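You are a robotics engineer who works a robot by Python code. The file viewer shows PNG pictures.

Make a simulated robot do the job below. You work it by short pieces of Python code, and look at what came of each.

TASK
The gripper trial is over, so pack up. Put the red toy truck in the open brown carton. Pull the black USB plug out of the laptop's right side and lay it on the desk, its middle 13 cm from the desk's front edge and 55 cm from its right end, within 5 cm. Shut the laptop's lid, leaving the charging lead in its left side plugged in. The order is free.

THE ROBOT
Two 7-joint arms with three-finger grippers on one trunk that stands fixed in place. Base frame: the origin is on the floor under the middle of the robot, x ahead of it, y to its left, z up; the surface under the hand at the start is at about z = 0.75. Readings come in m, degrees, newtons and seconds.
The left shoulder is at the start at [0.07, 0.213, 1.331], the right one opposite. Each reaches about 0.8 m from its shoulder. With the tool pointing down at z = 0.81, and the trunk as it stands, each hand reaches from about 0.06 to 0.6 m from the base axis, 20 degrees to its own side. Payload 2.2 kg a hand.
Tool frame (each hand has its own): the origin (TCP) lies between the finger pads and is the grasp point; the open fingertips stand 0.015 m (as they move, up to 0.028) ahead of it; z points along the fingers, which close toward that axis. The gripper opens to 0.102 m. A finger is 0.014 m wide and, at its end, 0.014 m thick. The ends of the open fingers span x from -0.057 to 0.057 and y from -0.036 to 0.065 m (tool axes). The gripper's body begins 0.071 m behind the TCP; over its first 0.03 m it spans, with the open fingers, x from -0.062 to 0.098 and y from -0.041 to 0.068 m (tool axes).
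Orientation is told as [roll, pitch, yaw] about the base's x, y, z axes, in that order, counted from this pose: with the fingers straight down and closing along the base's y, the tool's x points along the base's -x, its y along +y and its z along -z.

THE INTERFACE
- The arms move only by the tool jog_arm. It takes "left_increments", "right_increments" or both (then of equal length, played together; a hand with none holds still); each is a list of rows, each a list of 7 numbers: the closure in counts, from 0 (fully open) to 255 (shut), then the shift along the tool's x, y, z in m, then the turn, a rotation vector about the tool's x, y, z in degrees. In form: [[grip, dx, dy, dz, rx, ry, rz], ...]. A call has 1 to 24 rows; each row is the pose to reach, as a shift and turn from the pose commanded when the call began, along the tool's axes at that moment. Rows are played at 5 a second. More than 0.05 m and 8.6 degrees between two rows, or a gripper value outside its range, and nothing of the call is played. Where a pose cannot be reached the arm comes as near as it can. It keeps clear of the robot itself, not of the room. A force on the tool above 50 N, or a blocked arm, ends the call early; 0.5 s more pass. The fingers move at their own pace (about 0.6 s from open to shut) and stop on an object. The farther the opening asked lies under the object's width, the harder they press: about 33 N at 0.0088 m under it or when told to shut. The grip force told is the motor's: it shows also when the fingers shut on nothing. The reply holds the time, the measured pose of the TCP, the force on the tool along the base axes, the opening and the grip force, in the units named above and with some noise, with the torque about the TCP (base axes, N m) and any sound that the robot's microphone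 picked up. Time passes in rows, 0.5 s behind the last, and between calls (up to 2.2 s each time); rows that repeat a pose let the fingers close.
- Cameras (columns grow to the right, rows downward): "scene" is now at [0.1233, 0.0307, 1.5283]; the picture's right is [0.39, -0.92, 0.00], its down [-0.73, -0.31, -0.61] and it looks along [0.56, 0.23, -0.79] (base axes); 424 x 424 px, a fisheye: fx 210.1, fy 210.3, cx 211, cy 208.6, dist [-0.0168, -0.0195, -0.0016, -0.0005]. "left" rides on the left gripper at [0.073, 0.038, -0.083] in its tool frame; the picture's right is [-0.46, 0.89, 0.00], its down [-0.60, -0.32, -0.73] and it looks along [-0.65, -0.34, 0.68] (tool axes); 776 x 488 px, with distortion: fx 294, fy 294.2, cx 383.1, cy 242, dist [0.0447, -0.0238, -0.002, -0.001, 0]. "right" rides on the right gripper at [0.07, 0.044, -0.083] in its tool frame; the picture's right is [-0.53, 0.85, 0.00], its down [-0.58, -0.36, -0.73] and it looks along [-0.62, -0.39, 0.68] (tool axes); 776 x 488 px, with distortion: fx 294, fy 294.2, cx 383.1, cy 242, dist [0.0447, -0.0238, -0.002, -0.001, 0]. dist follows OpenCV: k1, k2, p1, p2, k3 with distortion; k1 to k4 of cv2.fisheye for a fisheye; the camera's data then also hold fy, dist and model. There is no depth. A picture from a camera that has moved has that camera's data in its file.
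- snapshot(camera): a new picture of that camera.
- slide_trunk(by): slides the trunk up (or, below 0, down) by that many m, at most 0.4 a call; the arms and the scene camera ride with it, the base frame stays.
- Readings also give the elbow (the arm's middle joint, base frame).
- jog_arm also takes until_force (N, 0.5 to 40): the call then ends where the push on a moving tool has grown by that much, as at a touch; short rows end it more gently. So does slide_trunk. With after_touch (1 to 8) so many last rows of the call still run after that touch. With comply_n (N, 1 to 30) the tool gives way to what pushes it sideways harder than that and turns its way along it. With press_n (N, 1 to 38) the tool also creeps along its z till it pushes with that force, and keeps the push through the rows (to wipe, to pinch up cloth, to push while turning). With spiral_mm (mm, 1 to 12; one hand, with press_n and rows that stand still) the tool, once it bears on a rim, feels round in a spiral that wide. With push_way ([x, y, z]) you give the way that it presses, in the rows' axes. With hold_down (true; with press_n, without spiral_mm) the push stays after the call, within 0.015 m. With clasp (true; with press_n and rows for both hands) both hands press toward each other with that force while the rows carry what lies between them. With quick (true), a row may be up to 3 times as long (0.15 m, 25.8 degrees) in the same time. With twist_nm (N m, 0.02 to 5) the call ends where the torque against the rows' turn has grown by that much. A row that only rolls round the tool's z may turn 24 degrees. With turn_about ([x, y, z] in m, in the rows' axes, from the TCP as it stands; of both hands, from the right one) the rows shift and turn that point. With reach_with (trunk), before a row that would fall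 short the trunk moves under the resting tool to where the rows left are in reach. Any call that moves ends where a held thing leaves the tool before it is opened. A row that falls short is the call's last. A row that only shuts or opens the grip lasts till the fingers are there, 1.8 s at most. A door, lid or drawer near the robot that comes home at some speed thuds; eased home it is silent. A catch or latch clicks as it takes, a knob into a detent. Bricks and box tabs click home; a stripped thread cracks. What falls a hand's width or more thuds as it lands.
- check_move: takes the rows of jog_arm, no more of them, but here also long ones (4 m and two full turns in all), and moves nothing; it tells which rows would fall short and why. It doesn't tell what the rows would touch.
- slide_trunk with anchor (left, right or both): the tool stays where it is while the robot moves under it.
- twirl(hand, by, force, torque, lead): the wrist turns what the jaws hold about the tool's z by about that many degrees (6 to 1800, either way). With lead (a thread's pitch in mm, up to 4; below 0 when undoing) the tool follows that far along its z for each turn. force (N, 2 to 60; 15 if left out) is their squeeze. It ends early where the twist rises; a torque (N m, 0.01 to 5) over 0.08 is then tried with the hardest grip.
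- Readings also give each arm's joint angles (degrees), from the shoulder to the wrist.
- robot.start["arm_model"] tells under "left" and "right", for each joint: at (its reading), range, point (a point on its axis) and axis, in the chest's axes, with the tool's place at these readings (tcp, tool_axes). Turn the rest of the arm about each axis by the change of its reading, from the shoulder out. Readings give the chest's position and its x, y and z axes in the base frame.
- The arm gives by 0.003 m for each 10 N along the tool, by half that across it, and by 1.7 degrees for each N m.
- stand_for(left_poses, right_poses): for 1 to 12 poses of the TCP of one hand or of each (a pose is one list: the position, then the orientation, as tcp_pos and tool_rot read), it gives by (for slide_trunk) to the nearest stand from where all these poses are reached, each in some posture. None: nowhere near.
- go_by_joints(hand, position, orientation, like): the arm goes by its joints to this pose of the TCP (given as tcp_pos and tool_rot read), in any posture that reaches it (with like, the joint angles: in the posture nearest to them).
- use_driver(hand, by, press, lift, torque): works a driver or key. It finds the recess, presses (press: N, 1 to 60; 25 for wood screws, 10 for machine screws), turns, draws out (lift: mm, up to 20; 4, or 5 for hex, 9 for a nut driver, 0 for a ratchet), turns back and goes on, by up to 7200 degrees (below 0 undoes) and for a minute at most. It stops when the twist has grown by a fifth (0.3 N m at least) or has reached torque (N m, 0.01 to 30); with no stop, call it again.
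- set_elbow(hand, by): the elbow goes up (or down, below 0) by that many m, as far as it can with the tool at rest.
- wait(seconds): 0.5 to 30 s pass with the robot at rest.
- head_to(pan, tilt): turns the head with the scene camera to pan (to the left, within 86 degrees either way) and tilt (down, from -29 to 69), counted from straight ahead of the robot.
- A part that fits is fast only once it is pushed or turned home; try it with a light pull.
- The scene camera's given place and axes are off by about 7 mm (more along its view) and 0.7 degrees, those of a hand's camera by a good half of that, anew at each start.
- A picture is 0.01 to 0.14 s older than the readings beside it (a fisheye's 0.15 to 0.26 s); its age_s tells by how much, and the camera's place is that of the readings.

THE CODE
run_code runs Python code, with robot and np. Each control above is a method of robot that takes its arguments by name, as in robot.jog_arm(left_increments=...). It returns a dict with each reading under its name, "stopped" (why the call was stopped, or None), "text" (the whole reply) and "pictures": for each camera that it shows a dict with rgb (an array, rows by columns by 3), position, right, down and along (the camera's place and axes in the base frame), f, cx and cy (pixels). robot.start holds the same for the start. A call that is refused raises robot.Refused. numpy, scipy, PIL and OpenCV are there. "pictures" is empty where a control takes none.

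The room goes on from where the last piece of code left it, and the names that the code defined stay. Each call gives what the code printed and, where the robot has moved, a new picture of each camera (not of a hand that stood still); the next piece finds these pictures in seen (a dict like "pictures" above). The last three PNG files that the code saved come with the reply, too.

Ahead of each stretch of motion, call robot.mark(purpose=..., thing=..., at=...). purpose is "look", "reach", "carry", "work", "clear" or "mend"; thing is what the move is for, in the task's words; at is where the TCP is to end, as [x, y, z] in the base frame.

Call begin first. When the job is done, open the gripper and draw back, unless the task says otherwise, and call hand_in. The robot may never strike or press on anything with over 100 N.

Request:
begin()

```text
The code runs in /workdir/runs/start0.
time_s: 0.0
left_tcp_pos: [0.3185, 0.4279, 1.1761]
left_tool_rot: [0.0, -0.1, 0.0]
left_force: [0.4, 0.0, 0.7]
left_ft_torque: [-0.02, 0.01, -0.02]
left_width: 0.0999
left_gripper_force: 0.0
left_joint angles: [27.6, 110.0, -28.4, 121.6, 105.4, -81.4, 21.0]
left_elbow: [0.0474, 0.5034, 1.4243]
right_tcp_pos: [0.4087, 0.0579, 1.2451]
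right_tool_rot: [0.1, 0.0, 0.0]
right_force: [-0.2, 0.4, -0.8]
right_ft_torque: [0.01, 0.01, 0.03]
right_width: 0.0995
right_gripper_force: 0.1
right_joint angles: [108.2, 5.9, -87.4, 89.8, -71.9, 94.3, -95.1]
right_elbow: [0.3561, -0.2173, 1.4281]
trunk travel left (down, up): [-0.869, 0.071]
chest position: [0.0004, -0.0008, 1.331]
chest axes: [[1.0, 0.0004, 0.0], [-0.0004, 1.0, 0.0], [0.0, 0.0, 1.0]]
head pan, tilt: [22.7, 52.6]
at 0 s; pictures: scene, right, left
```

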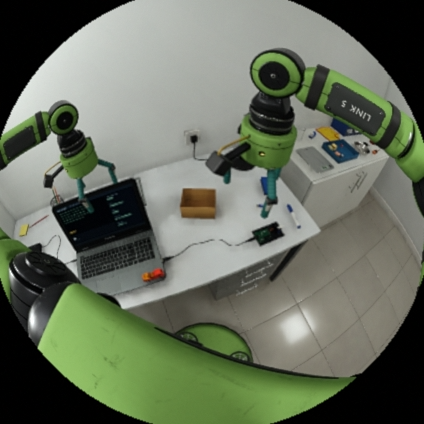

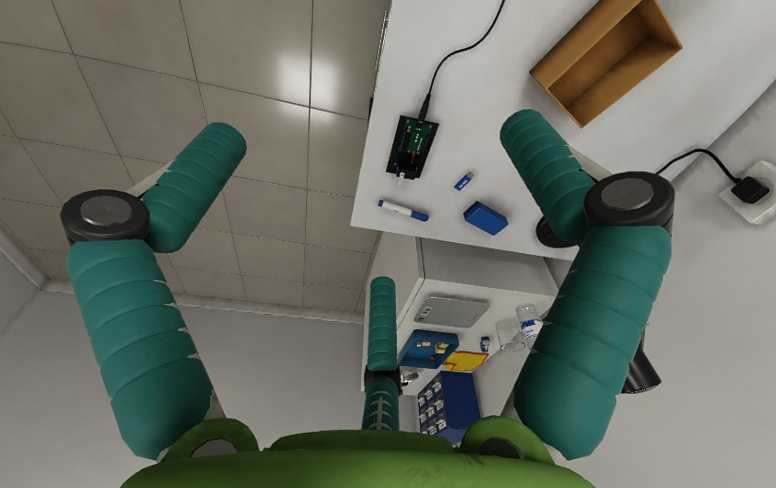

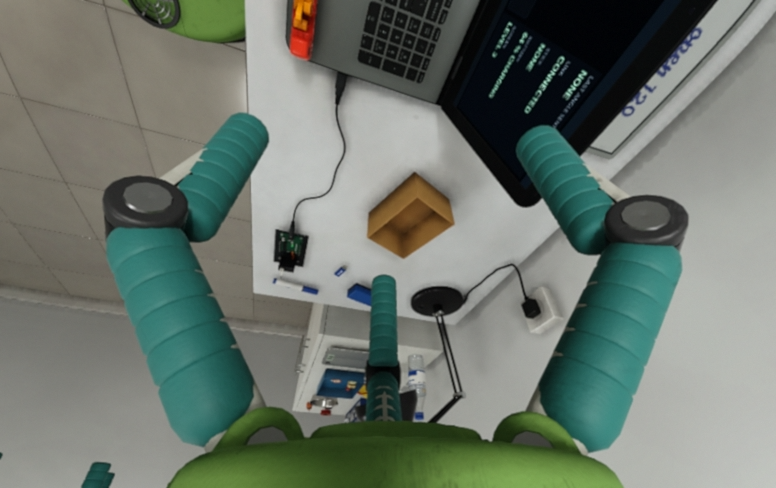

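```python
import cv2, json
from PIL import Image
S=robot.start
print(S.keys())
print(S['text'])
for k,p in S['pictures'].items():
    print(k,{a:(b if a!='rgb' else b.shape) for a,b in p.items()})
print(S['arm_model'])
def save(p,name,box=None,sc=3):
    im=Image.fromarray(p['rgb'] if isinstance(p,dict) else p)
    if box: im=im.crop(box)
    im=im.resize((int(im.width*sc),int(im.height*sc)),Image.BICUBIC)
    im.save(name)
save(S['pictures']['scene'],'s.png',(0,100,340,330),4)
save(S['pictures']['left'],'l.png',None,2)
save(S['pictures']['right'],'r.png',None,2)
```

```text
dict_keys(['stopped', 'text', 'time_s', 'left_tcp_pos', 'left_tool_rot', 'left_force', 'left_ft_torque', 'left_width', 'left_gripper_force', 'left_joint angles', 'left_elbow', 'right_tcp_pos', 'right_tool_rot', 'right_force', 'right_ft_torque', 'right_width', 'right_gripper_force', 'right_joint angles', 'right_elbow', 'trunk travel left (down, up)', 'chest position', 'chest axes', 'head pan, tilt', 'pictures', 'arm_model'])
time_s: 0.0
left_tcp_pos: [0.3185, 0.4279, 1.1761]
left_tool_rot: [0.0, -0.1, 0.0]
left_force: [0.4, 0.0, 0.7]
left_ft_torque: [-0.02, 0.01, -0.02]
left_width: 0.0999
left_gripper_force: 0.0
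left_joint angles: [27.6, 110.0, -28.4, 121.6, 105.4, -81.4, 21.0]
left_elbow: [0.0474, 0.5034, 1.4243]
right_tcp_pos: [0.4087, 0.0579, 1.2451]
right_tool_rot: [0.1, 0.0, 0.0]
right_force: [-0.2, 0.4, -0.8]
right_ft_torque: [0.01, 0.01, 0.03]
right_width: 0.0995
right_gripper_force: 0.1
right_joint angles: [108.2, 5.9, -87.4, 89.8, -71.9, 94.3, -95.1]
right_elbow: [0.3561, -0.2173, 1.4281]
trunk travel left (down, up): [-0.869, 0.071]
chest position: [0.0004, -0.0008, 1.331]
chest axes: [[1.0, 0.0004, 0.0], [-0.0004, 1.0, 0.0], [0.0, 0.0, 1.0]]
head pan, tilt: [22.7, 52.6]
scene {'position': array([0.1233, 0.0307, 1.5283]), 'right': array([ 0.3857, -0.9226,  0.    ]), 'down': array([-0.7333, -0.3066, -0.6069]), 'along': array([ 0.5599,  0.2341, -0.7948]), 'f': 210.1, 'cx': 211.0, 'cy': 208.6, 'fy': 210.3, 'dist': array([-0.0168, -0.0195, -0.0016, -0.0005]), 'model': 'fisheye', 'age_s': 0.186, 'rgb': (424, 424, 3)}
right {'position': array([0.3392, 0.1016, 1.3252]), 'right': array([5.321e-01, 8.467e-01, 7.000e-04]), 'down': array([ 0.577 , -0.3632,  0.7315]), 'along': array([ 0.6196, -0.3888, -0.6818]), 'f': 294.0, 'cx': 383.1, 'cy': 242.0, 'fy': 294.2, 'dist': array([ 0.0447, -0.0238, -0.002 , -0.001 ,  0.    ]), 'model': 'radial', 'age_s': 0.048, 'rgb': (488, 776, 3)}
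left {'position': array([0.2454, 0.4669, 1.258 ]), 'right': array([0.4646, 0.8855, 0.001 ]), 'down': array([ 0.6045, -0.3179,  0.7305]), 'along': array([ 0.6471, -0.3388, -0.683 ]), 'f': 294.0, 'cx': 383.1, 'cy': 242.0, 'fy': 294.2, 'dist': array([ 0.0447, -0.0238, -0.002 , -0.001 ,  0.    ]), 'model': 'radial', 'age_s': 0.047, 'rgb': (488, 776, 3)}
{'left': {'at': [27.57, 110.01, -28.42, 121.6, 105.45, -81.38, 20.98], 'range': [[-66.0, 170.0], [-23.0, 147.0], [-147.0, 147.0], [2.0, 144.0], [-164.0, 164.0], [-115.0, 115.0], [-172.0, 172.0]], 'point': [[0.07, 0.1462, 0.0], [0.07, 0.2133, 0.0], [0.0557, 0.2983, 0.0274], [0.0506, 0.5014, 0.0918], [0.1438, 0.4953, 0.086], [0.3186, 0.4283, 0.0576], [0.3186, 0.4284, 0.0026]], 'axis': [[0.0, -1.0, 0.0], [0.8865, 0.0, 0.4628], [0.1583, -0.9396, -0.3033], [-0.0395, 0.3009, -0.9528], [-0.9233, 0.3537, 0.1499], [-0.3578, -0.9338, -0.0006], [-0.0002, -0.0005, 1.0]], 'slides': [False, False, False, False, False, False, False], 'tcp': [0.3187, 0.4285, -0.1559], 'tool_axes': [[-1.0, -0.0003, -0.0002], [-0.0003, 1.0, 0.0005], [0.0002, 0.0005, -1.0]]}, 'right': {'at': [108.2, 5.93, -87.45, 89.78, -71.9, 94.28, -95.07], 'range': [[-66.0, 170.0], [-23.0, 147.0], [-147.0, 147.0], [2.0, 144.0], [-164.0, 164.0], [-115.0, 115.0], [-172.0, 172.0]], 'point': [[0.07, -0.1462, 0.0], [0.07, -0.2133, 0.0], [0.1555, -0.2226, 0.0281], [0.3574, -0.2159, 0.0958], [0.3924, -0.1304, 0.1115], [0.409, 0.0576, 0.1258], [0.409, 0.0576, 0.0708]], 'axis': [[0.0, -1.0, 0.0], [0.3123, 0.0, -0.95], [0.9449, -0.1032, 0.3106], [-0.3164, -0.0443, 0.9476], [0.0877, 0.9933, 0.0757], [-0.9961, 0.088, -0.0006], [0.0007, 0.0009, -1.0]], 'slides': [False, False, False, False, False, False, False], 'tcp': [0.4091, 0.0578, -0.0877], 'tool_axes': [[-1.0, -0.0004, -0.0007], [-0.0004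, 1.0, 0.0009], [0.0007, 0.0009, -1.0]]}}
at 0 s; pictures: s.png, l.png, r.png
```

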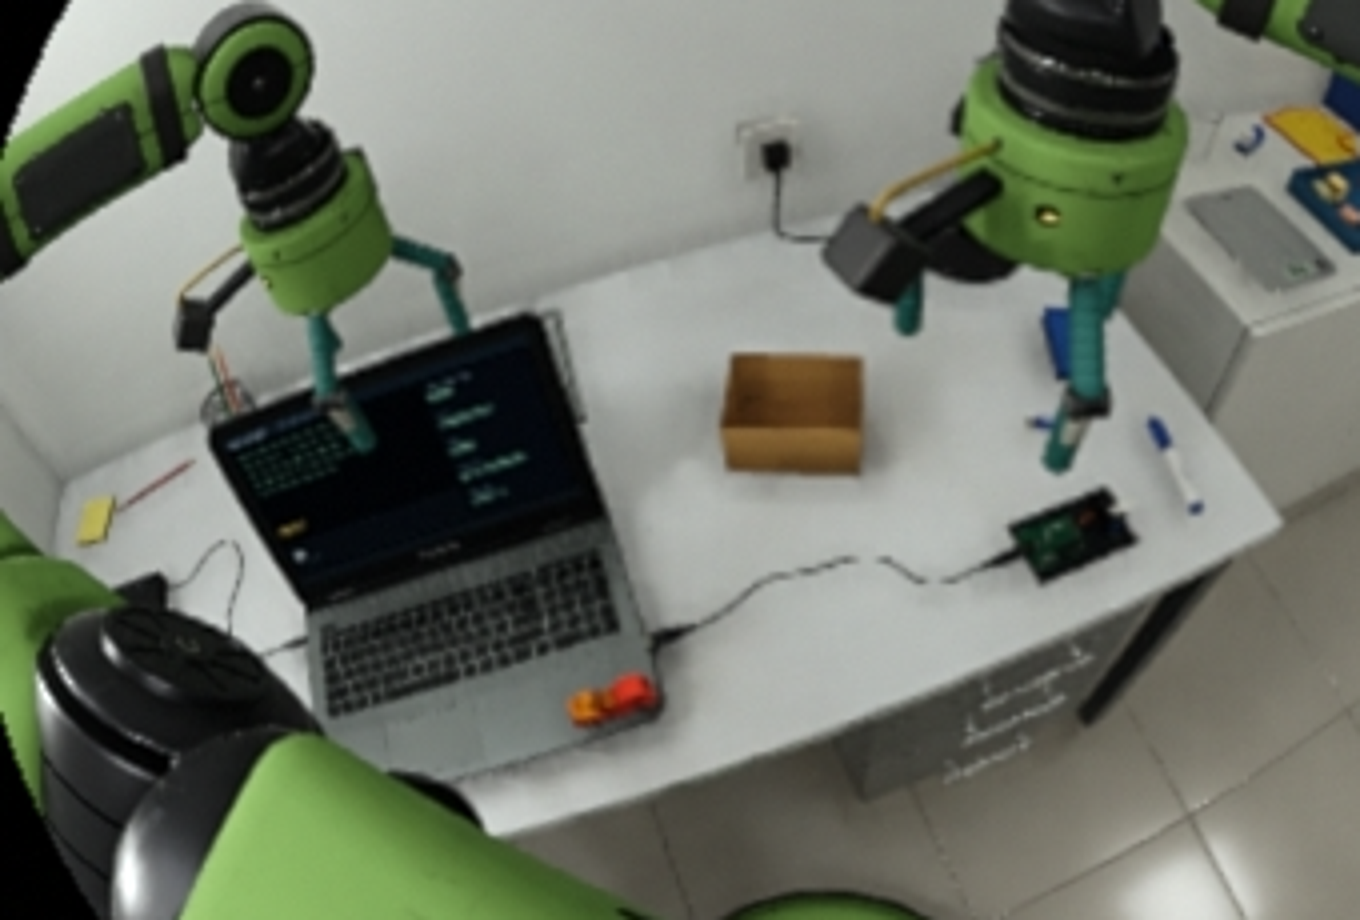

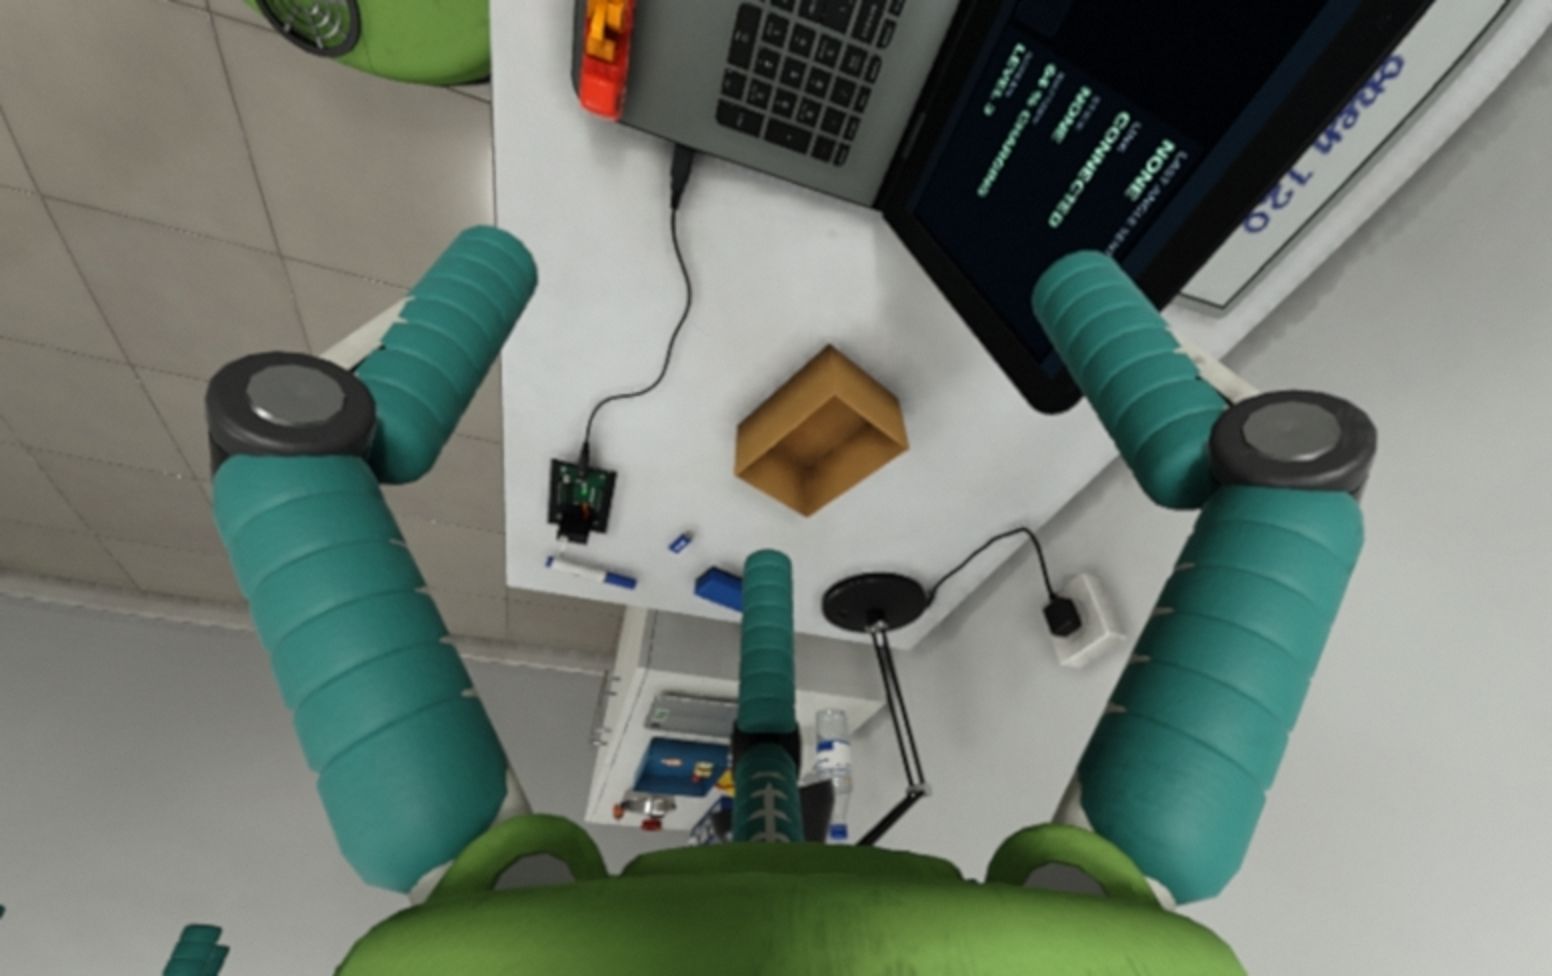

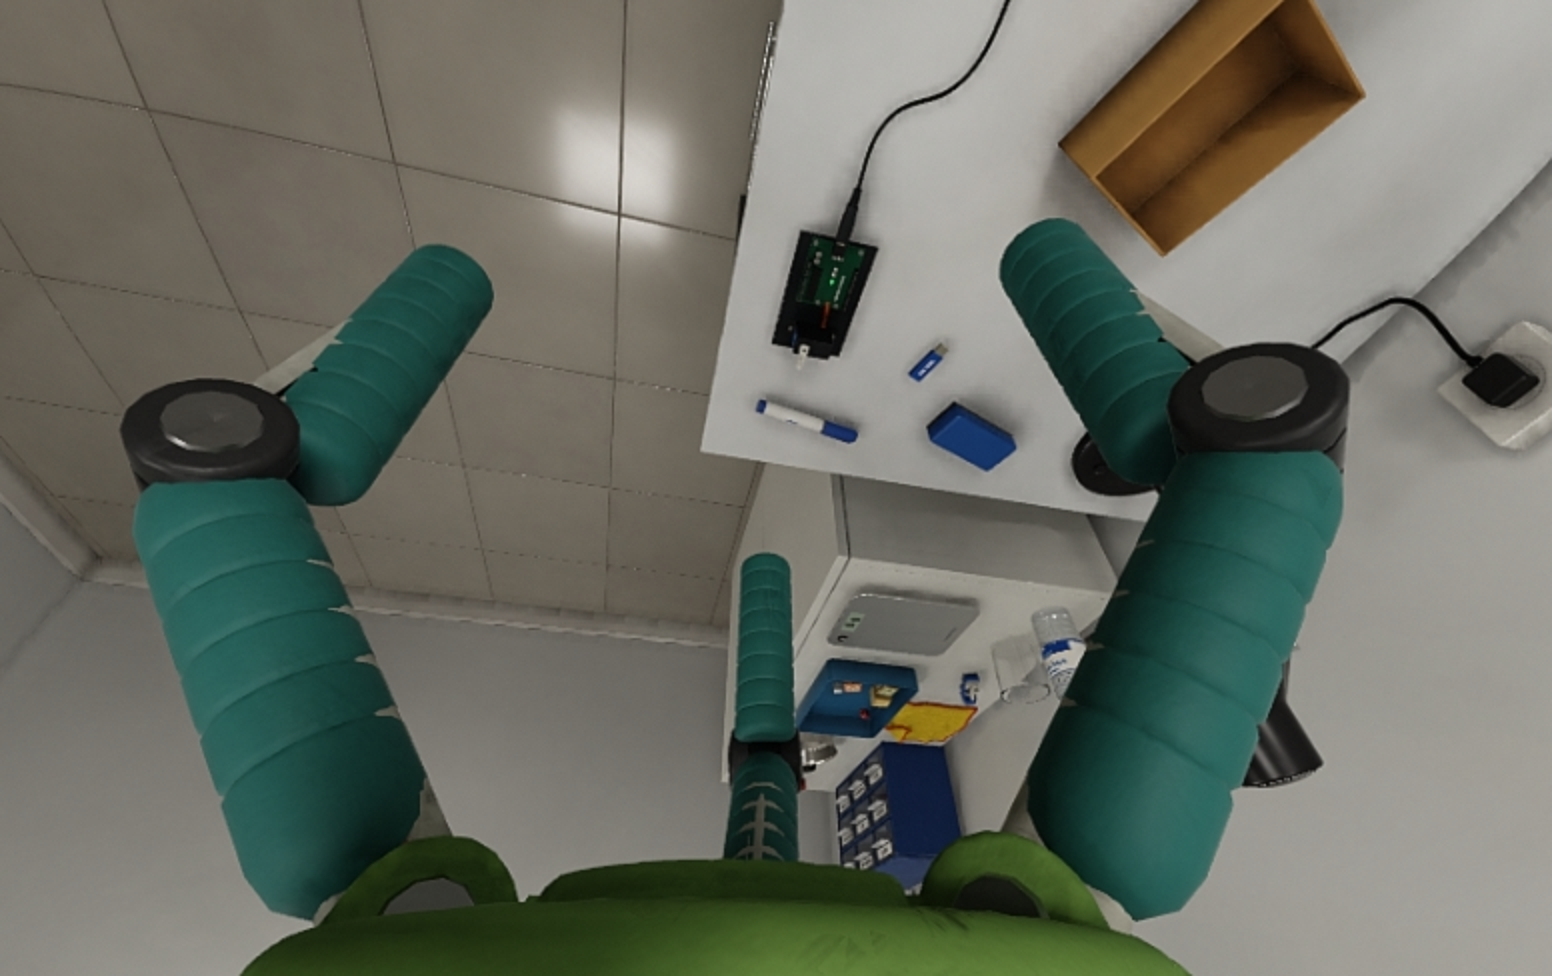

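```python
from scipy.spatial.transform import Rotation as Rot, Slerp
np.set_printoptions(precision=4,suppress=True,linewidth=160)
def Kof(p): return np.array([[p['f'],0,p['cx']],[0,p['fy'],p['cy']],[0,0,1.]])
def Rc(p): return np.stack([p['right'],p['down'],p['along']],1)
def ray(p,uv):
    uv=np.array(uv,float).reshape(1,1,2)
    if p['model']=='fisheye': n=cv2.fisheye.undistortPoints(uv,Kof(p),np.array(p['dist'],float))
    else: n=cv2.undistortPointsIter(uv,Kof(p),np.array(p['dist'],float),None,None,(3,100,1e-9))
    d=Rc(p)@np.array([n[0,0,0],n[0,0,1],1]); return d/np.linalg.norm(d)
def onz(p,uv,z):
    d=ray(p,uv); o=np.array(p['position']); return o+d*(z-o[2])/d[2]
def proj(p,X):
    X=np.array(X,float).reshape(-1,3); c=(X-p['position'])@Rc(p)
    if p['model']=='fisheye': u,_=cv2.fisheye.projectPoints(c.reshape(-1,1,3),np.zeros(3),np.zeros(3),Kof(p),np.array(p['dist'],float))
    else: u,_=cv2.projectPoints(c.reshape(-1,1,3),np.zeros(3),np.zeros(3),Kof(p),np.array(p['dist'],float))
    return u.reshape(-1,2)
def tri(*obs):
    A=np.zeros((3,3));b=np.zeros(3);L=[]
    for p,uv in obs:
        d=ray(p,uv);M=np.eye(3)-np.outer(d,d);A+=M;b+=M@p['position'];L.append((M,p['position']))
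    X=np.linalg.solve(A,b); return X,[round(float(np.linalg.norm(M@(X-o))),4) for M,o in L]
def ortho(p,z,xr,yr,res=0.001,name=None,grid=0.05):
    xs=np.arange(xr[1],xr[0],-res);ys=np.arange(yr[1],yr[0],-res)
    X,Y=np.meshgrid(xs,ys,indexing='ij')
    P=np.stack([X,Y,np.full_like(X,z)],-1).reshape(-1,3)
    uv=proj(p,P).reshape(len(xs),len(ys),2).astype(np.float32)
    c=((P-p['position'])@Rc(p)); bad=(c[:,2]/np.linalg.norm(c,axis=1)<(0.45 if p['model']!='fisheye' else 0.05)).reshape(X.shape)
    im=cv2.remap(p['rgb'],uv[...,0],uv[...,1],cv2.INTER_CUBIC); im[bad]=0
    im=np.ascontiguousarray(im)
    ov=im.copy()
    for x in np.arange(np.ceil(xr[0]/grid)*grid,xr[1],grid):
        r=int(round((xr[1]-x)/res)); cv2.line(ov,(0,r),(im.shape[1],r),(0,120,255),1); cv2.putText(im,'%.2f'%x,(2,r-2),0,0.45,(255,0,255),1);cv2.putText(ov,'%.2f'%x,(2,r-2),0,0.45,(255,0,255),1)
    for y in np.arange(np.ceil(yr[0]/grid)*grid,yr[1],grid):
        c=int(round((yr[1]-y)/res)); cv2.line(ov,(c,0),(c,im.shape[0]),(0,120,255),1); cv2.putText(im,'%.2f'%y,(c+2,12),0,0.45,(255,0,255),1);cv2.putText(ov,'%.2f'%y,(c+2,12),0,0.45,(255,0,255),1)
    im=cv2.addWeighted(im,0.65,ov,0.35,0)
    if name: Image.fromarray(im).save(name)
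    return im
P0=S['pictures'];s0,l0,r0=P0['scene'],P0['left'],P0['right']
sc=lambda u,v:((u+.5)/4-.5,(v+.5)/4-.5+100)
h=lambda u,v:((u+.5)/2-.5,(v+.5)/2-.5)
print('desk corner',tri((s0,sc(1282,522)),(l0,h(507,585)),(r0,h(701,451))))
for p,uv in ((s0,sc(1282,522)),(l0,h(507,585)),(r0,h(701,451))): print(onz(p,uv,0.75))
print('carton')
print(tri((s0,sc(864,430)),(l0,h(736,474)),(r0,h(1097,178))))
print(tri((s0,sc(863,357)),(l0,h(807,517)),(r0,h(1165,255))))
print(tri((s0,sc(731,354)),(l0,h(909,447)),(r0,h(1364,95))))
print(tri((s0,sc(722,428)),(l0,h(835,393))))
print('plug',tri((s0,sc(655,638)),(l0,h(683,147))),tri((s0,sc(696,627)),(l0,h(675,208))))
print('lid corner',tri((s0,sc(537,313)),(l0,h(1052,412))))
print('hinge',tri((s0,sc(610,520)),(l0,h(882,210))))
ortho(s0,0.75,(0.15,0.95),(-0.45,0.95),0.001,'s.png')
ortho(l0,0.75,(0.15,0.95),(-0.45,0.95),0.001,'l.png')
ortho(r0,0.75,(0.15,0.95),(-0.45,0.95),0.001,'r.png')
```

```text
desk corner (array([ 0.7741, -0.282 ,  0.7229]), [0.0014, 0.0045, 0.0034])
[ 0.7534 -0.2707  0.75  ]
[ 0.7416 -0.2416  0.75  ]
[ 0.7585 -0.2662  0.75  ]
carton
(array([0.6366, 0.2263, 0.8173]), [0.0027, 0.0028, 0.0023])
(array([0.7341, 0.2652, 0.8198]), [0.0009, 0.002, 0.0017])
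(array([0.6776, 0.4046, 0.8226]), [0.0017, 0.0012, 0.0008])
(array([0.5785, 0.3647, 0.8224]), [0.0007, 0.0007])
plug (array([0.3562, 0.3369, 0.7555]), [0.0003, 0.0003]) (array([0.3888, 0.3053, 0.7524]), [0.0024, 0.0024])
lid corner (array([0.5137, 0.5096, 1.0016]), [0.0024, 0.0024])
hinge (array([0.4666, 0.4567, 0.7526]), [0.0057, 0.0057])
at 0 s; pictures: s.png, l.png, r.png
```

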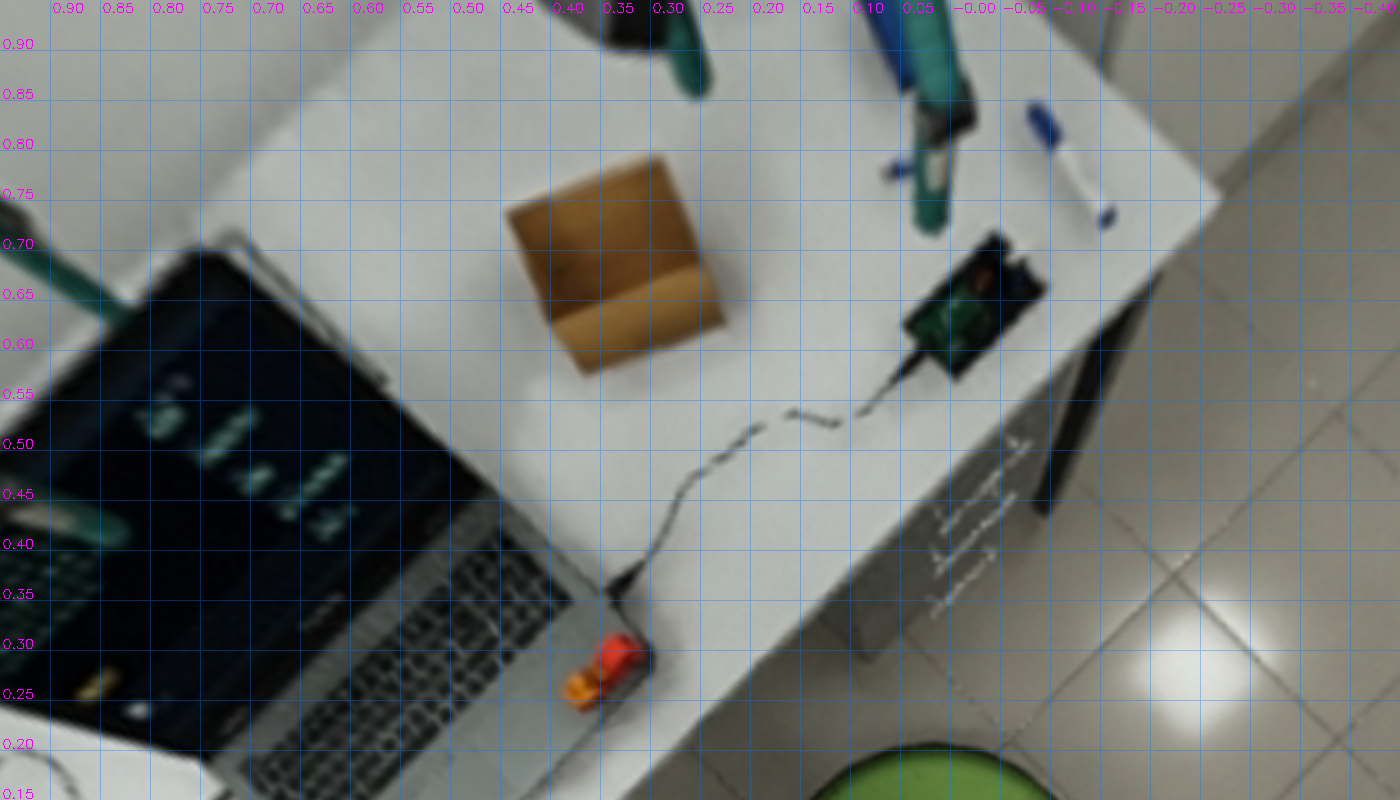

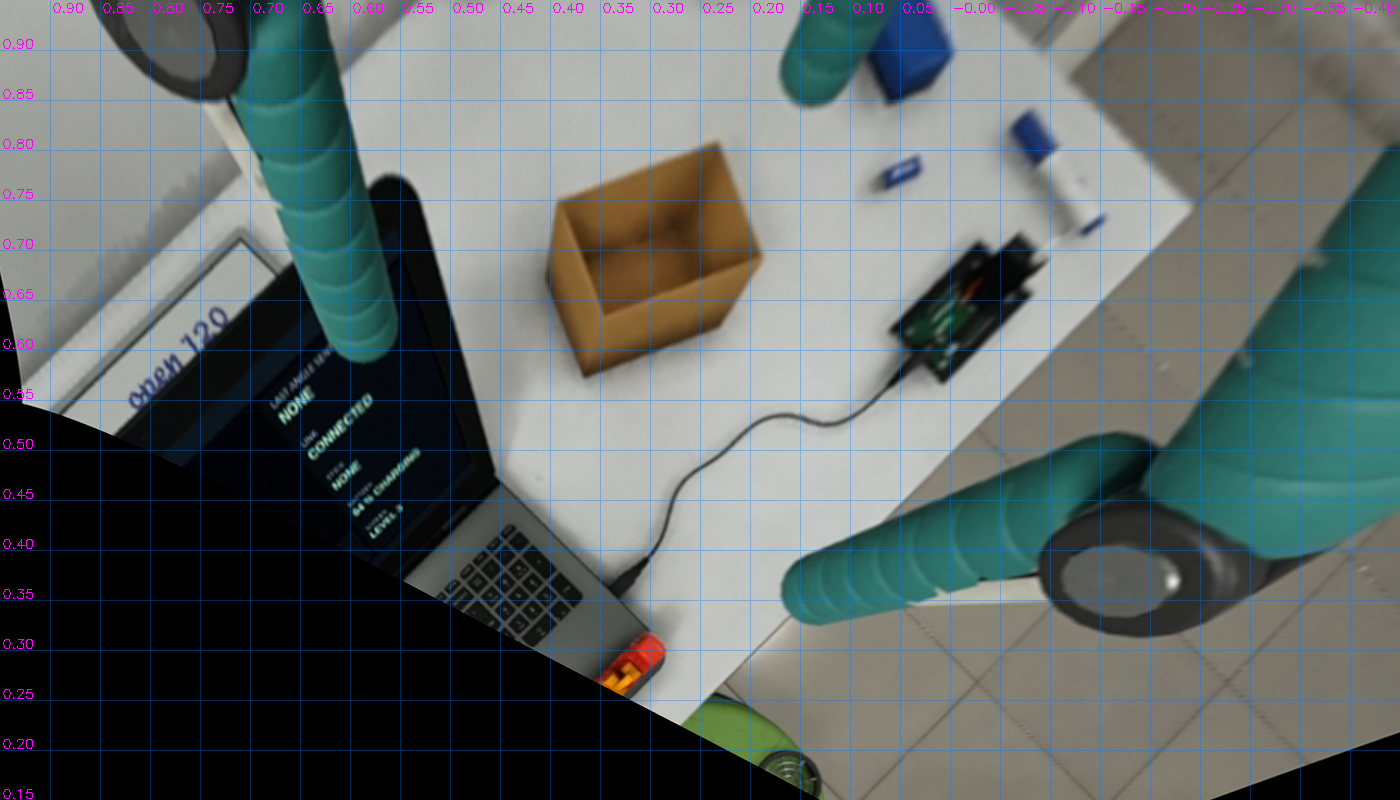

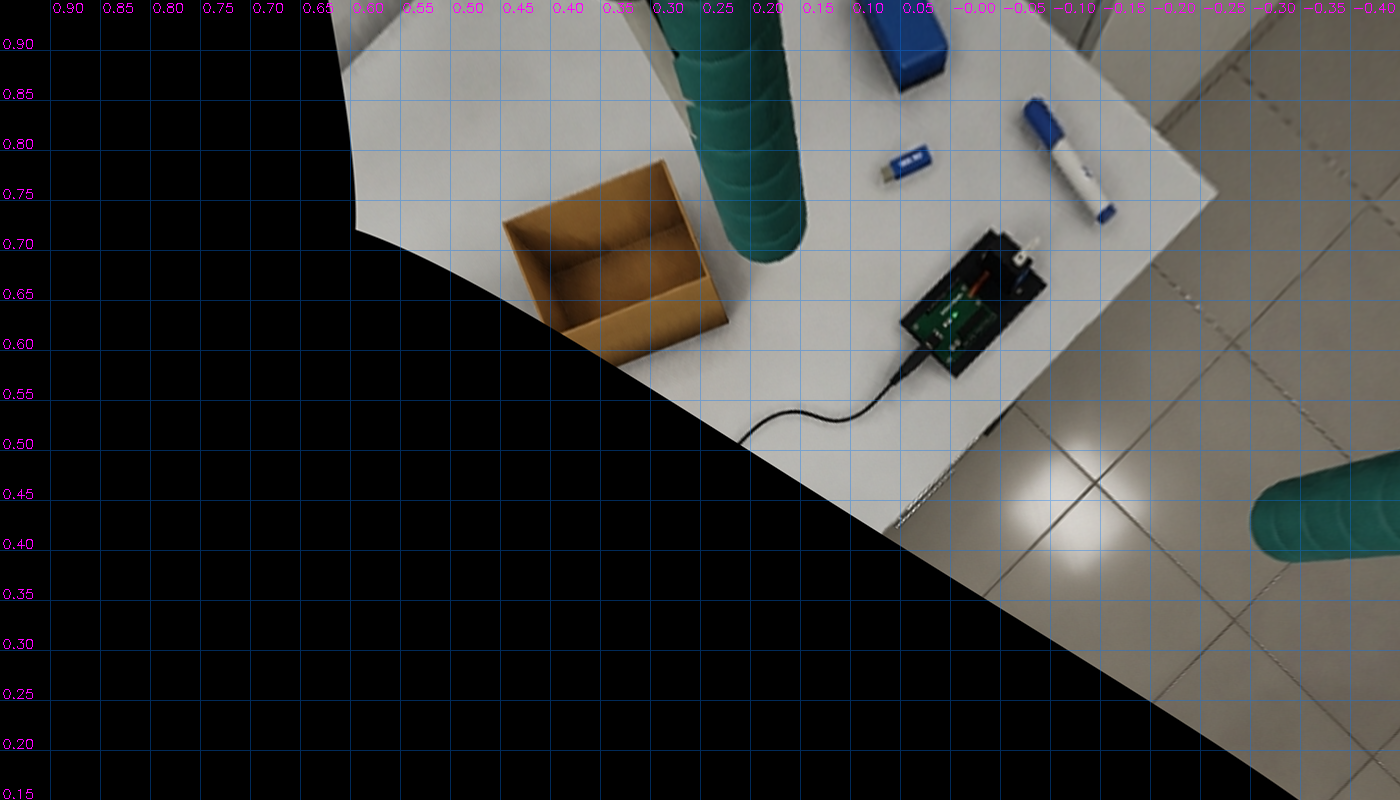

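```python
def snap(cam,n=6):
    ps=[]
    for i in range(n):
        r=robot.snapshot(camera=cam); ps.append(r['pictures'][cam])
    p=dict(ps[-1]); p['rgb']=np.mean([q['rgb'].astype(float) for q in ps],0).round().astype(np.uint8)
    for k in ('position','right','down','along'): p[k]=np.mean([q[k] for q in ps],0)
    return p
l0a=snap('left',4); s0a=snap('scene',4)
save(l0a,'l.png',(270,0,390,130),8)
save(s0a,'s.png',(60,220,200,310),9)
for pose in ([0.65,0.312,0.79,0,0,0],[0.645,0.31,0.79,2,-10,0],[0.645,0.31,0.79,3,-15,0],[0.645,0.31,0.79,4,-20,0],[0.275,0.345,0.79,0,0,15],[0.37,0.32,0.78,0,0,15]):
    r=robot.stand_for(left_poses=[pose]); print(pose,r['text'])
```

```text
[0.65, 0.312, 0.79, 0, 0, 0] by: None
[0.645, 0.31, 0.79, 2, -10, 0] by: -0.3
[0.645, 0.31, 0.79, 3, -15, 0] by: -0.3
[0.645, 0.31, 0.79, 4, -20, 0] by: -0.3
[0.275, 0.345, 0.79, 0, 0, 15] by: 0.0
[0.37, 0.32, 0.78, 0, 0, 15] by: 0.0
at 0 s; pictures: scene, l.png, s.png
```

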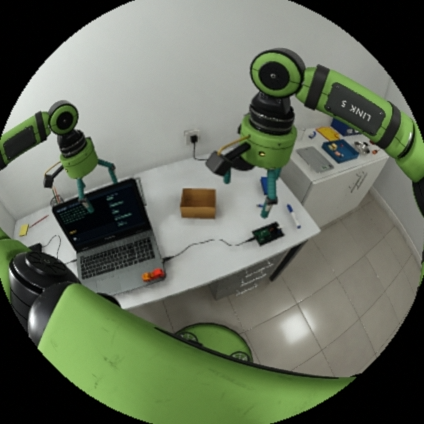

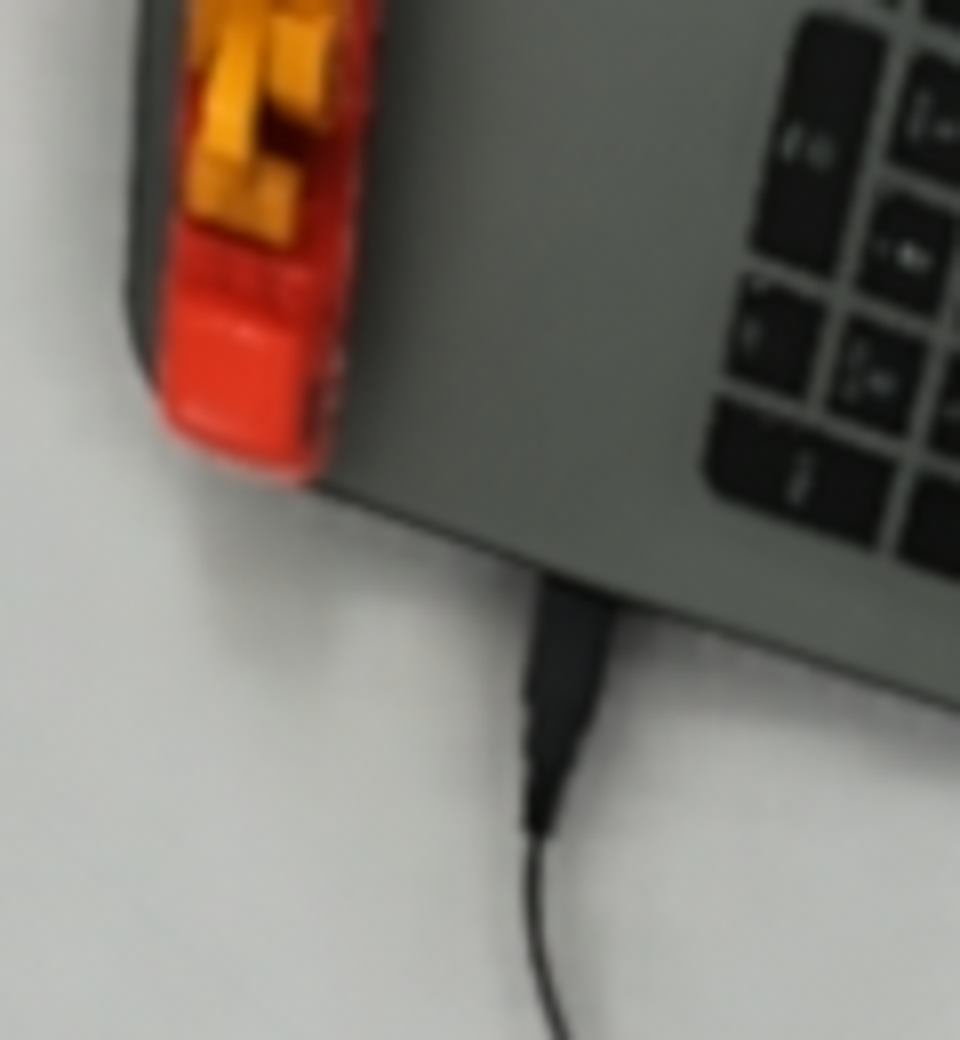

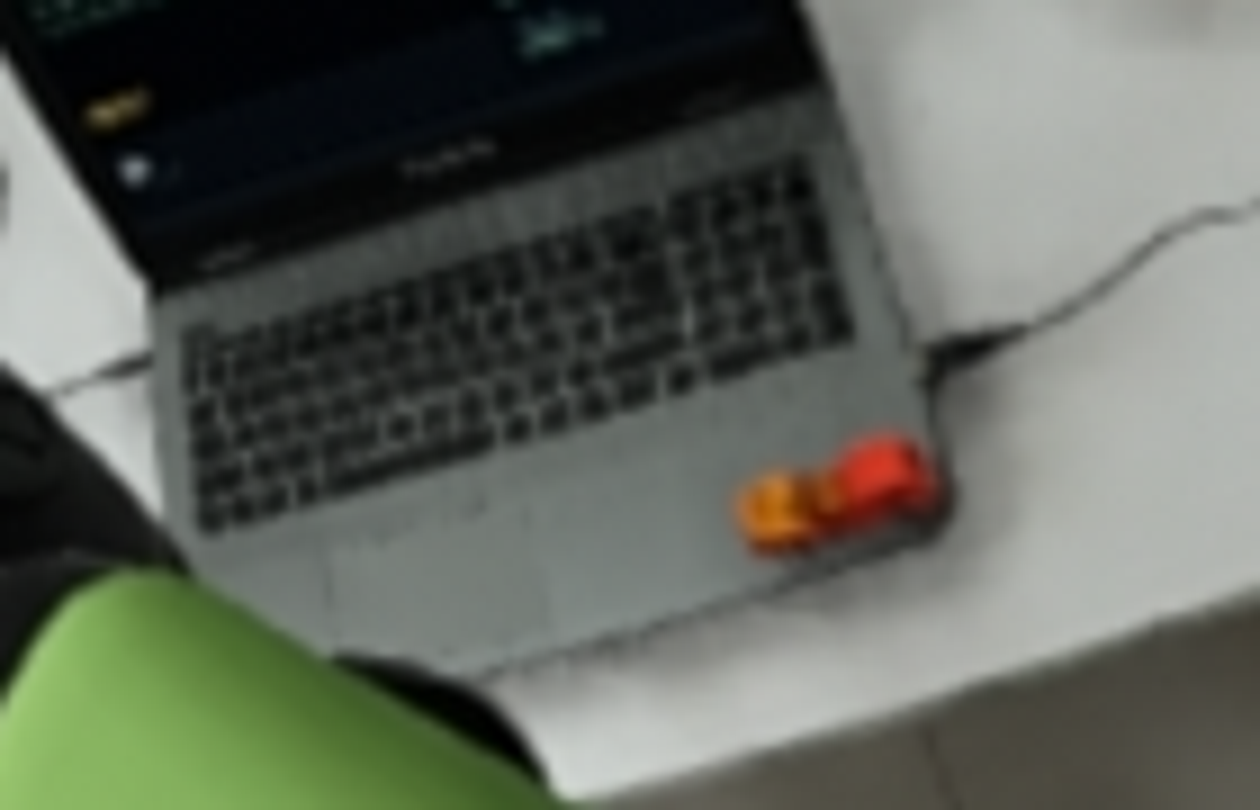

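```python
from scipy.optimize import least_squares
AM=S['arm_model']
R0=np.diag([-1.,1,-1])
def rpy2R(r): return Rot.from_euler('xyz',r,degrees=True).as_matrix()@R0
def R2rpy(R): return Rot.from_matrix(R@R0).as_euler('xyz',degrees=True)
def rot(ax,deg): ax=np.array(ax,float); return Rot.from_rotvec(ax/np.linalg.norm(ax)*np.radians(deg)).as_matrix()
def fk(hand,q,chestz):
    m=AM[hand];R=np.eye(3);t=np.zeros(3);pts=[]
    for i in range(7):
        p=np.array(m['point'][i]);pts.append(R@p+t)
        Ri=rot(m['axis'][i],q[i]-m['at'][i]); t=t+R@(p-Ri@p); R=R@Ri
    c=np.array([0.0004,-0.0008,chestz])
    return R@np.array(m['tcp'])+t+c, R@np.array(m['tool_axes']).T, np.array(pts)+c
def ik(hand,pos,R,q0,chestz,w=2e-5):
    rg=np.array(AM[hand]['range'])
    def f(q):
        p,Rq,_=fk(hand,q,chestz)
        return np.r_[p-pos,0.2*Rot.from_matrix(Rq@R.T).as_rotvec(),w*(q-q0)]
    s=least_squares(f,np.clip(q0,rg[:,0]+2.1,rg[:,1]-2.1),bounds=(rg[:,0]+2,rg[:,1]-2))
    return s.x,np.linalg.norm(s.fun[:6])
last=S
def cur(hand): return np.array(last[hand+'_tcp_pos']),rpy2R(last[hand+'_tool_rot'])
CMD={'left':(np.array(S['left_tcp_pos']),rpy2R([0,0,0])),'right':(np.array(S['right_tcp_pos']),rpy2R([0,0,0]))}
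def rows_of(hand,poses):
    p0,Ra=CMD[hand]
    return [[float(g)]+list(map(float,Ra.T@(np.array(p)-p0)))+list(map(float,Rot.from_matrix(Ra.T@R).as_rotvec(degrees=True))) for p,R,g in poses]
Z=np.array([0,0,1.])
q0=np.array(S['left_joint angles'])
d=np.array([0.58,0.1,0]);d/=np.linalg.norm(d)
for dz in (-0.1,-0.15,-0.2,-0.25):
    q,e=ik('left',np.array([0.275,0.345,0.8]),rpy2R([0,0,15]),q0,1.331+dz); print(dz,'truck',q.round(),round(e,4),fk('left',q,1.331+dz)[2][3])
    for tilt in (10,15,20,25):
        R=rot(np.cross(d,Z),tilt)@rpy2R([0,0,-7])
        q2,e=ik('left',np.array([0.64,0.31,0.785]),R,q,1.331+dz); print('  ',tilt,q2.round(),round(e,4),fk('left',q2,1.331+dz)[2][[3,5]].ravel())
s9=lambda u,v:((u+.5)/9-.5+60,(v+.5)/9-.5+220)
l8=lambda u,v:((u+.5)/8-.5+270,(v+.5)/8-.5)
print('cab roof',tri((s0a,s9(878,458)),(l0a,l8(240,375))))
print('rear',onz(s0a,s9(742,520),0.785),'front',onz(s0a,s9(932,478),0.785))
print('laptop corners',onz(s0a,s9(152,300),0.768),onz(s0a,s9(832,88),0.768),onz(l0a,h(882,210),0.768))
print('lid TL',onz(s0a,sc(207,428),1.0),onz(s0a,sc(540,311),1.0))
```

```text
-0.1 truck [  3.  79. -46. 123.  54. -63.  62.] 0.0 [0.0947 0.505  1.1557]
   10 [ 62.  13. -52.  12.  53. -59. -11.] 0.0053 [0.3433 0.2601 1.1084 0.5963 0.3024 0.9962]
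   15 [ 57.  21. -55.  30.  52. -59.  -0.] 0.0001 [0.3218 0.2985 1.0854 0.5854 0.3005 0.9912]
   20 [ 53.  26. -57.  43.  49. -56.   8.] 0.0001 [0.3034 0.3246 1.0731 0.5679 0.2975 0.9856]
   25 [ 50.  30. -58.  51.  45. -53.  14.] 0.0 [0.2891 0.3413 1.0655 0.551  0.2946 0.9785]
-0.15 truck [  8.  87. -46. 131.  61. -64.  64.] 0.0 [0.0952 0.5126 1.1473]
   10 [ 62.  23. -58.  34.  56. -70.   0.] 0.0001 [0.3311 0.3087 1.0602 0.6033 0.3036 0.9953]
   15 [ 58.  29. -59.  46.  54. -67.   7.] 0.0001 [0.3136 0.3352 1.0483 0.5854 0.3005 0.9912]
   20 [ 55.  32. -59.  55.  51. -64.  13.] 0.0 [0.2992 0.353  1.0405 0.5679 0.2975 0.9856]
   25 [ 53.  35. -60.  62.  47. -60.  18.] 0.0 [0.2863 0.3664 1.0343 0.551  0.2946 0.9785]
-0.2 truck [ 14.  94. -45. 136.  69. -66.  64.] 0.0 [0.0899 0.5148 1.1369]
   10 [ 65.  29. -61.  45.  59. -77.   5.] 0.0001 [0.3271 0.3356 1.0273 0.6033 0.3036 0.9952]
   15 [ 62.  33. -61.  55.  57. -74.  11.] 0.0 [0.3125 0.356  1.0186 0.5854 0.3005 0.9912]
   20 [ 59.  36. -61.  63.  53. -70.  16.] 0.0 [0.2992 0.3713 1.0117 0.5679 0.2975 0.9856]
   25 [ 57.  39. -61.  69.  49. -66.  20.] 0.0 [0.287  0.3834 1.0057 0.551  0.2946 0.9785]
-0.25 truck [ 19. 100. -42. 140.  79. -68.  62.] 0.0 [0.0789 0.5126 1.1222]
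   10 [ 69.  32. -62.  52.  62. -83.   8.] 0.0001 [0.3274 0.3504 0.999  0.6033 0.3036 0.9952]
   15 [ 67.  36. -62.  60.  59. -79.  13.] 0.0 [0.3139 0.3686 0.9908 0.5854 0.3005 0.9912]
   20 [ 64.  39. -61.  68.  56. -76.  17.] 0.0 [0.3014 0.3828 0.9837 0.5679 0.2975 0.9856]
   25 [ 61.  42. -61.  74.  52. -72.  21.] 0.0 [0.2895 0.3943 0.9772 0.551  0.2946 0.9785]
cab roof (array([0.2929, 0.3181, 0.8011]), [0.0016, 0.0016])
rear [0.2431 0.3648 0.785 ] front [0.2972 0.2991 0.785 ]
laptop corners [0.1841 0.7267 0.768 ] [0.4548 0.4482 0.768 ] [0.4659 0.4571 0.768 ]
lid TL [0.2523 0.7943 1.    ] [0.5212 0.512  1.    ]
at 0 s; pictures: none, as the robot has not moved
```

```python
from scipy.interpolate import PchipInterpolator, CubicSpline
GR={'left':0,'right':0}
def path(hand,wps,speed=0.035,aspeed=6.0,nmin=3,n=None):
    """smooth path through waypoints (pos,R,grip)"""
    p0,Ra=CMD[hand]
    P=np.array([p0]+[np.array(w[0],float) for w in wps]);Rs=[Ra]+[w[1] for w in wps];G=[GR[hand]]+[w[2] for w in wps]
    seg=[max(np.linalg.norm(P[i+1]-P[i])/speed,np.degrees(Rot.from_matrix(Rs[i].T@Rs[i+1]).magnitude())/aspeed,0.3) for i in range(len(wps))]
    s=np.r_[0,np.cumsum(seg)]
    if n is None: n=int(min(24,max(nmin,np.ceil(s[-1]*1.25))))
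    v=np.minimum(1,np.minimum(np.arange(1,n+1),np.arange(n,0,-1))/2.6); t=np.minimum(np.cumsum(v)/v.sum()*s[-1],s[-1])
    f=PchipInterpolator(s,P);sl=Slerp(s,Rot.from_matrix(np.array(Rs)))
    return [(f(x),sl(x).as_matrix(),float(np.interp(x,s,G))) for x in t]
def show(r,hand='left'):
    print('t',r['time_s'],'stopped',r['stopped'])
    print({k[len(hand)+1:]:r[k] for k in r if k.startswith(hand+'_')}, 'chest',r.get('chest position'))
    for k in r:
        if not k.startswith(('left_','right_')) and k not in ('text','stopped','time_s','pictures','chest position','chest axes','head pan, tilt','trunk travel left (down, up)'): print(k,r[k])
def play(hand,poses,**kw):
    global last
    r=robot.jog_arm(**{hand+'_increments':rows_of(hand,poses)},**kw); last=r
    GR[hand]=poses[-1][2]
    if r['stopped'] or any(k in kw for k in ('comply_n','press_n')): CMD[hand]=cur(hand)
    else: CMD[hand]=(np.array(poses[-1][0]),poses[-1][1])
    show(r,hand); return r
def chk(hand,poses):
    r=robot.check_move(**{hand+'_increments':rows_of(hand,poses)}); print('check:',r['text']); return r
robot.mark(purpose='reach',thing='red toy truck',at=[0.268,0.335,0.87])
r=robot.slide_trunk(by=-0.14); last=r; show(r)
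for hd in CMD: CMD[hd]=(CMD[hd][0]+np.array([0,0,-0.14]),CMD[hd][1])
l1=snap('left',2); s1=snap('scene',3); r1=snap('right',2)
pp=path('left',[([0.268,0.335,0.87],rpy2R([0,0,13]),60)])
chk('left',pp)
```

```text
t 2.4 stopped None
{'tcp_pos': [0.3184, 0.4284, 1.0361], 'tool_rot': [0.0, -0.1, 0.1], 'force': [0.4, -0.3, -0.3], 'ft_torque': [-0.01, 0.02, -0.01], 'width': 0.0999, 'gripper_force': 0.1, 'joint angles': [27.7, 110.0, -28.4, 121.6, 105.4, -81.5, 21.0], 'elbow': [0.0526, 0.5026, 1.2823]} chest [-0.0004, 0.0, 1.1916]
check: every row is in reach
at 2 s; pictures: scene, right, left
```

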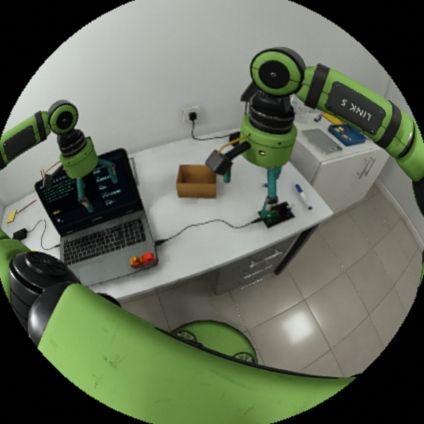

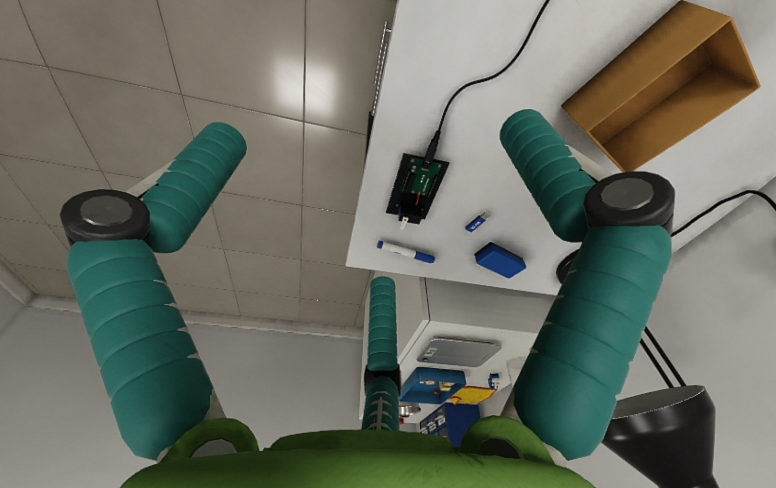

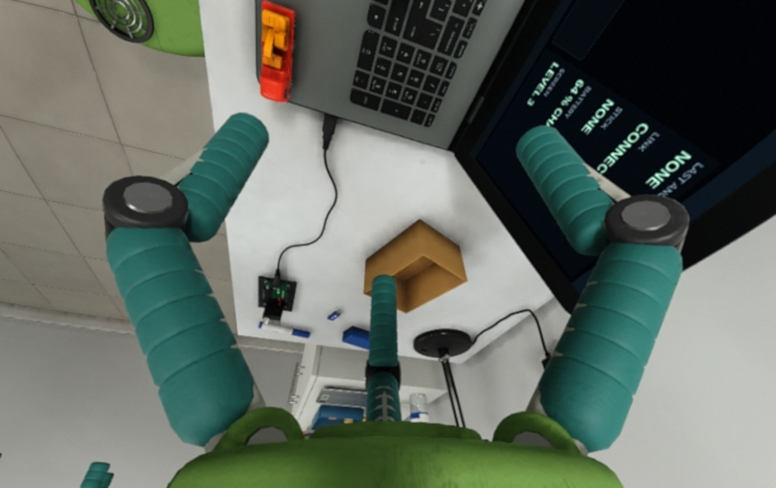

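```python
play('left',pp)
l2=snap('left',3); s2=snap('scene',3)
save(l2,'l.png',(200,0,560,300),4)
a=ortho(l2,0.78,(0.2,0.45),(0.24,0.42),0.0003,None,0.02); b=ortho(l1,0.78,(0.2,0.45),(0.24,0.42),0.0003,None,0.02)
Image.fromarray(np.hstack([a,b])).save('o.png')
```

```text
t 4.4 stopped None
{'tcp_pos': [0.268, 0.3349, 0.8674], 'tool_rot': [0.1, 0.2, 13.1], 'force': [0.7, -0.5, -0.3], 'ft_torque': [-0.03, -0.01, -0.01], 'width': 0.076, 'gripper_force': 0.0, 'joint angles': [14.0, 94.3, -44.4, 139.1, 69.0, -67.5, 64.2], 'elbow': [0.0901, 0.5134, 1.1989]} chest [-0.0001, 0.0001, 1.1915]
left joints allow a turn about the tool's z of [230.0, -100.0]
at 4 s; pictures: scene, left, l.png, o.png
```

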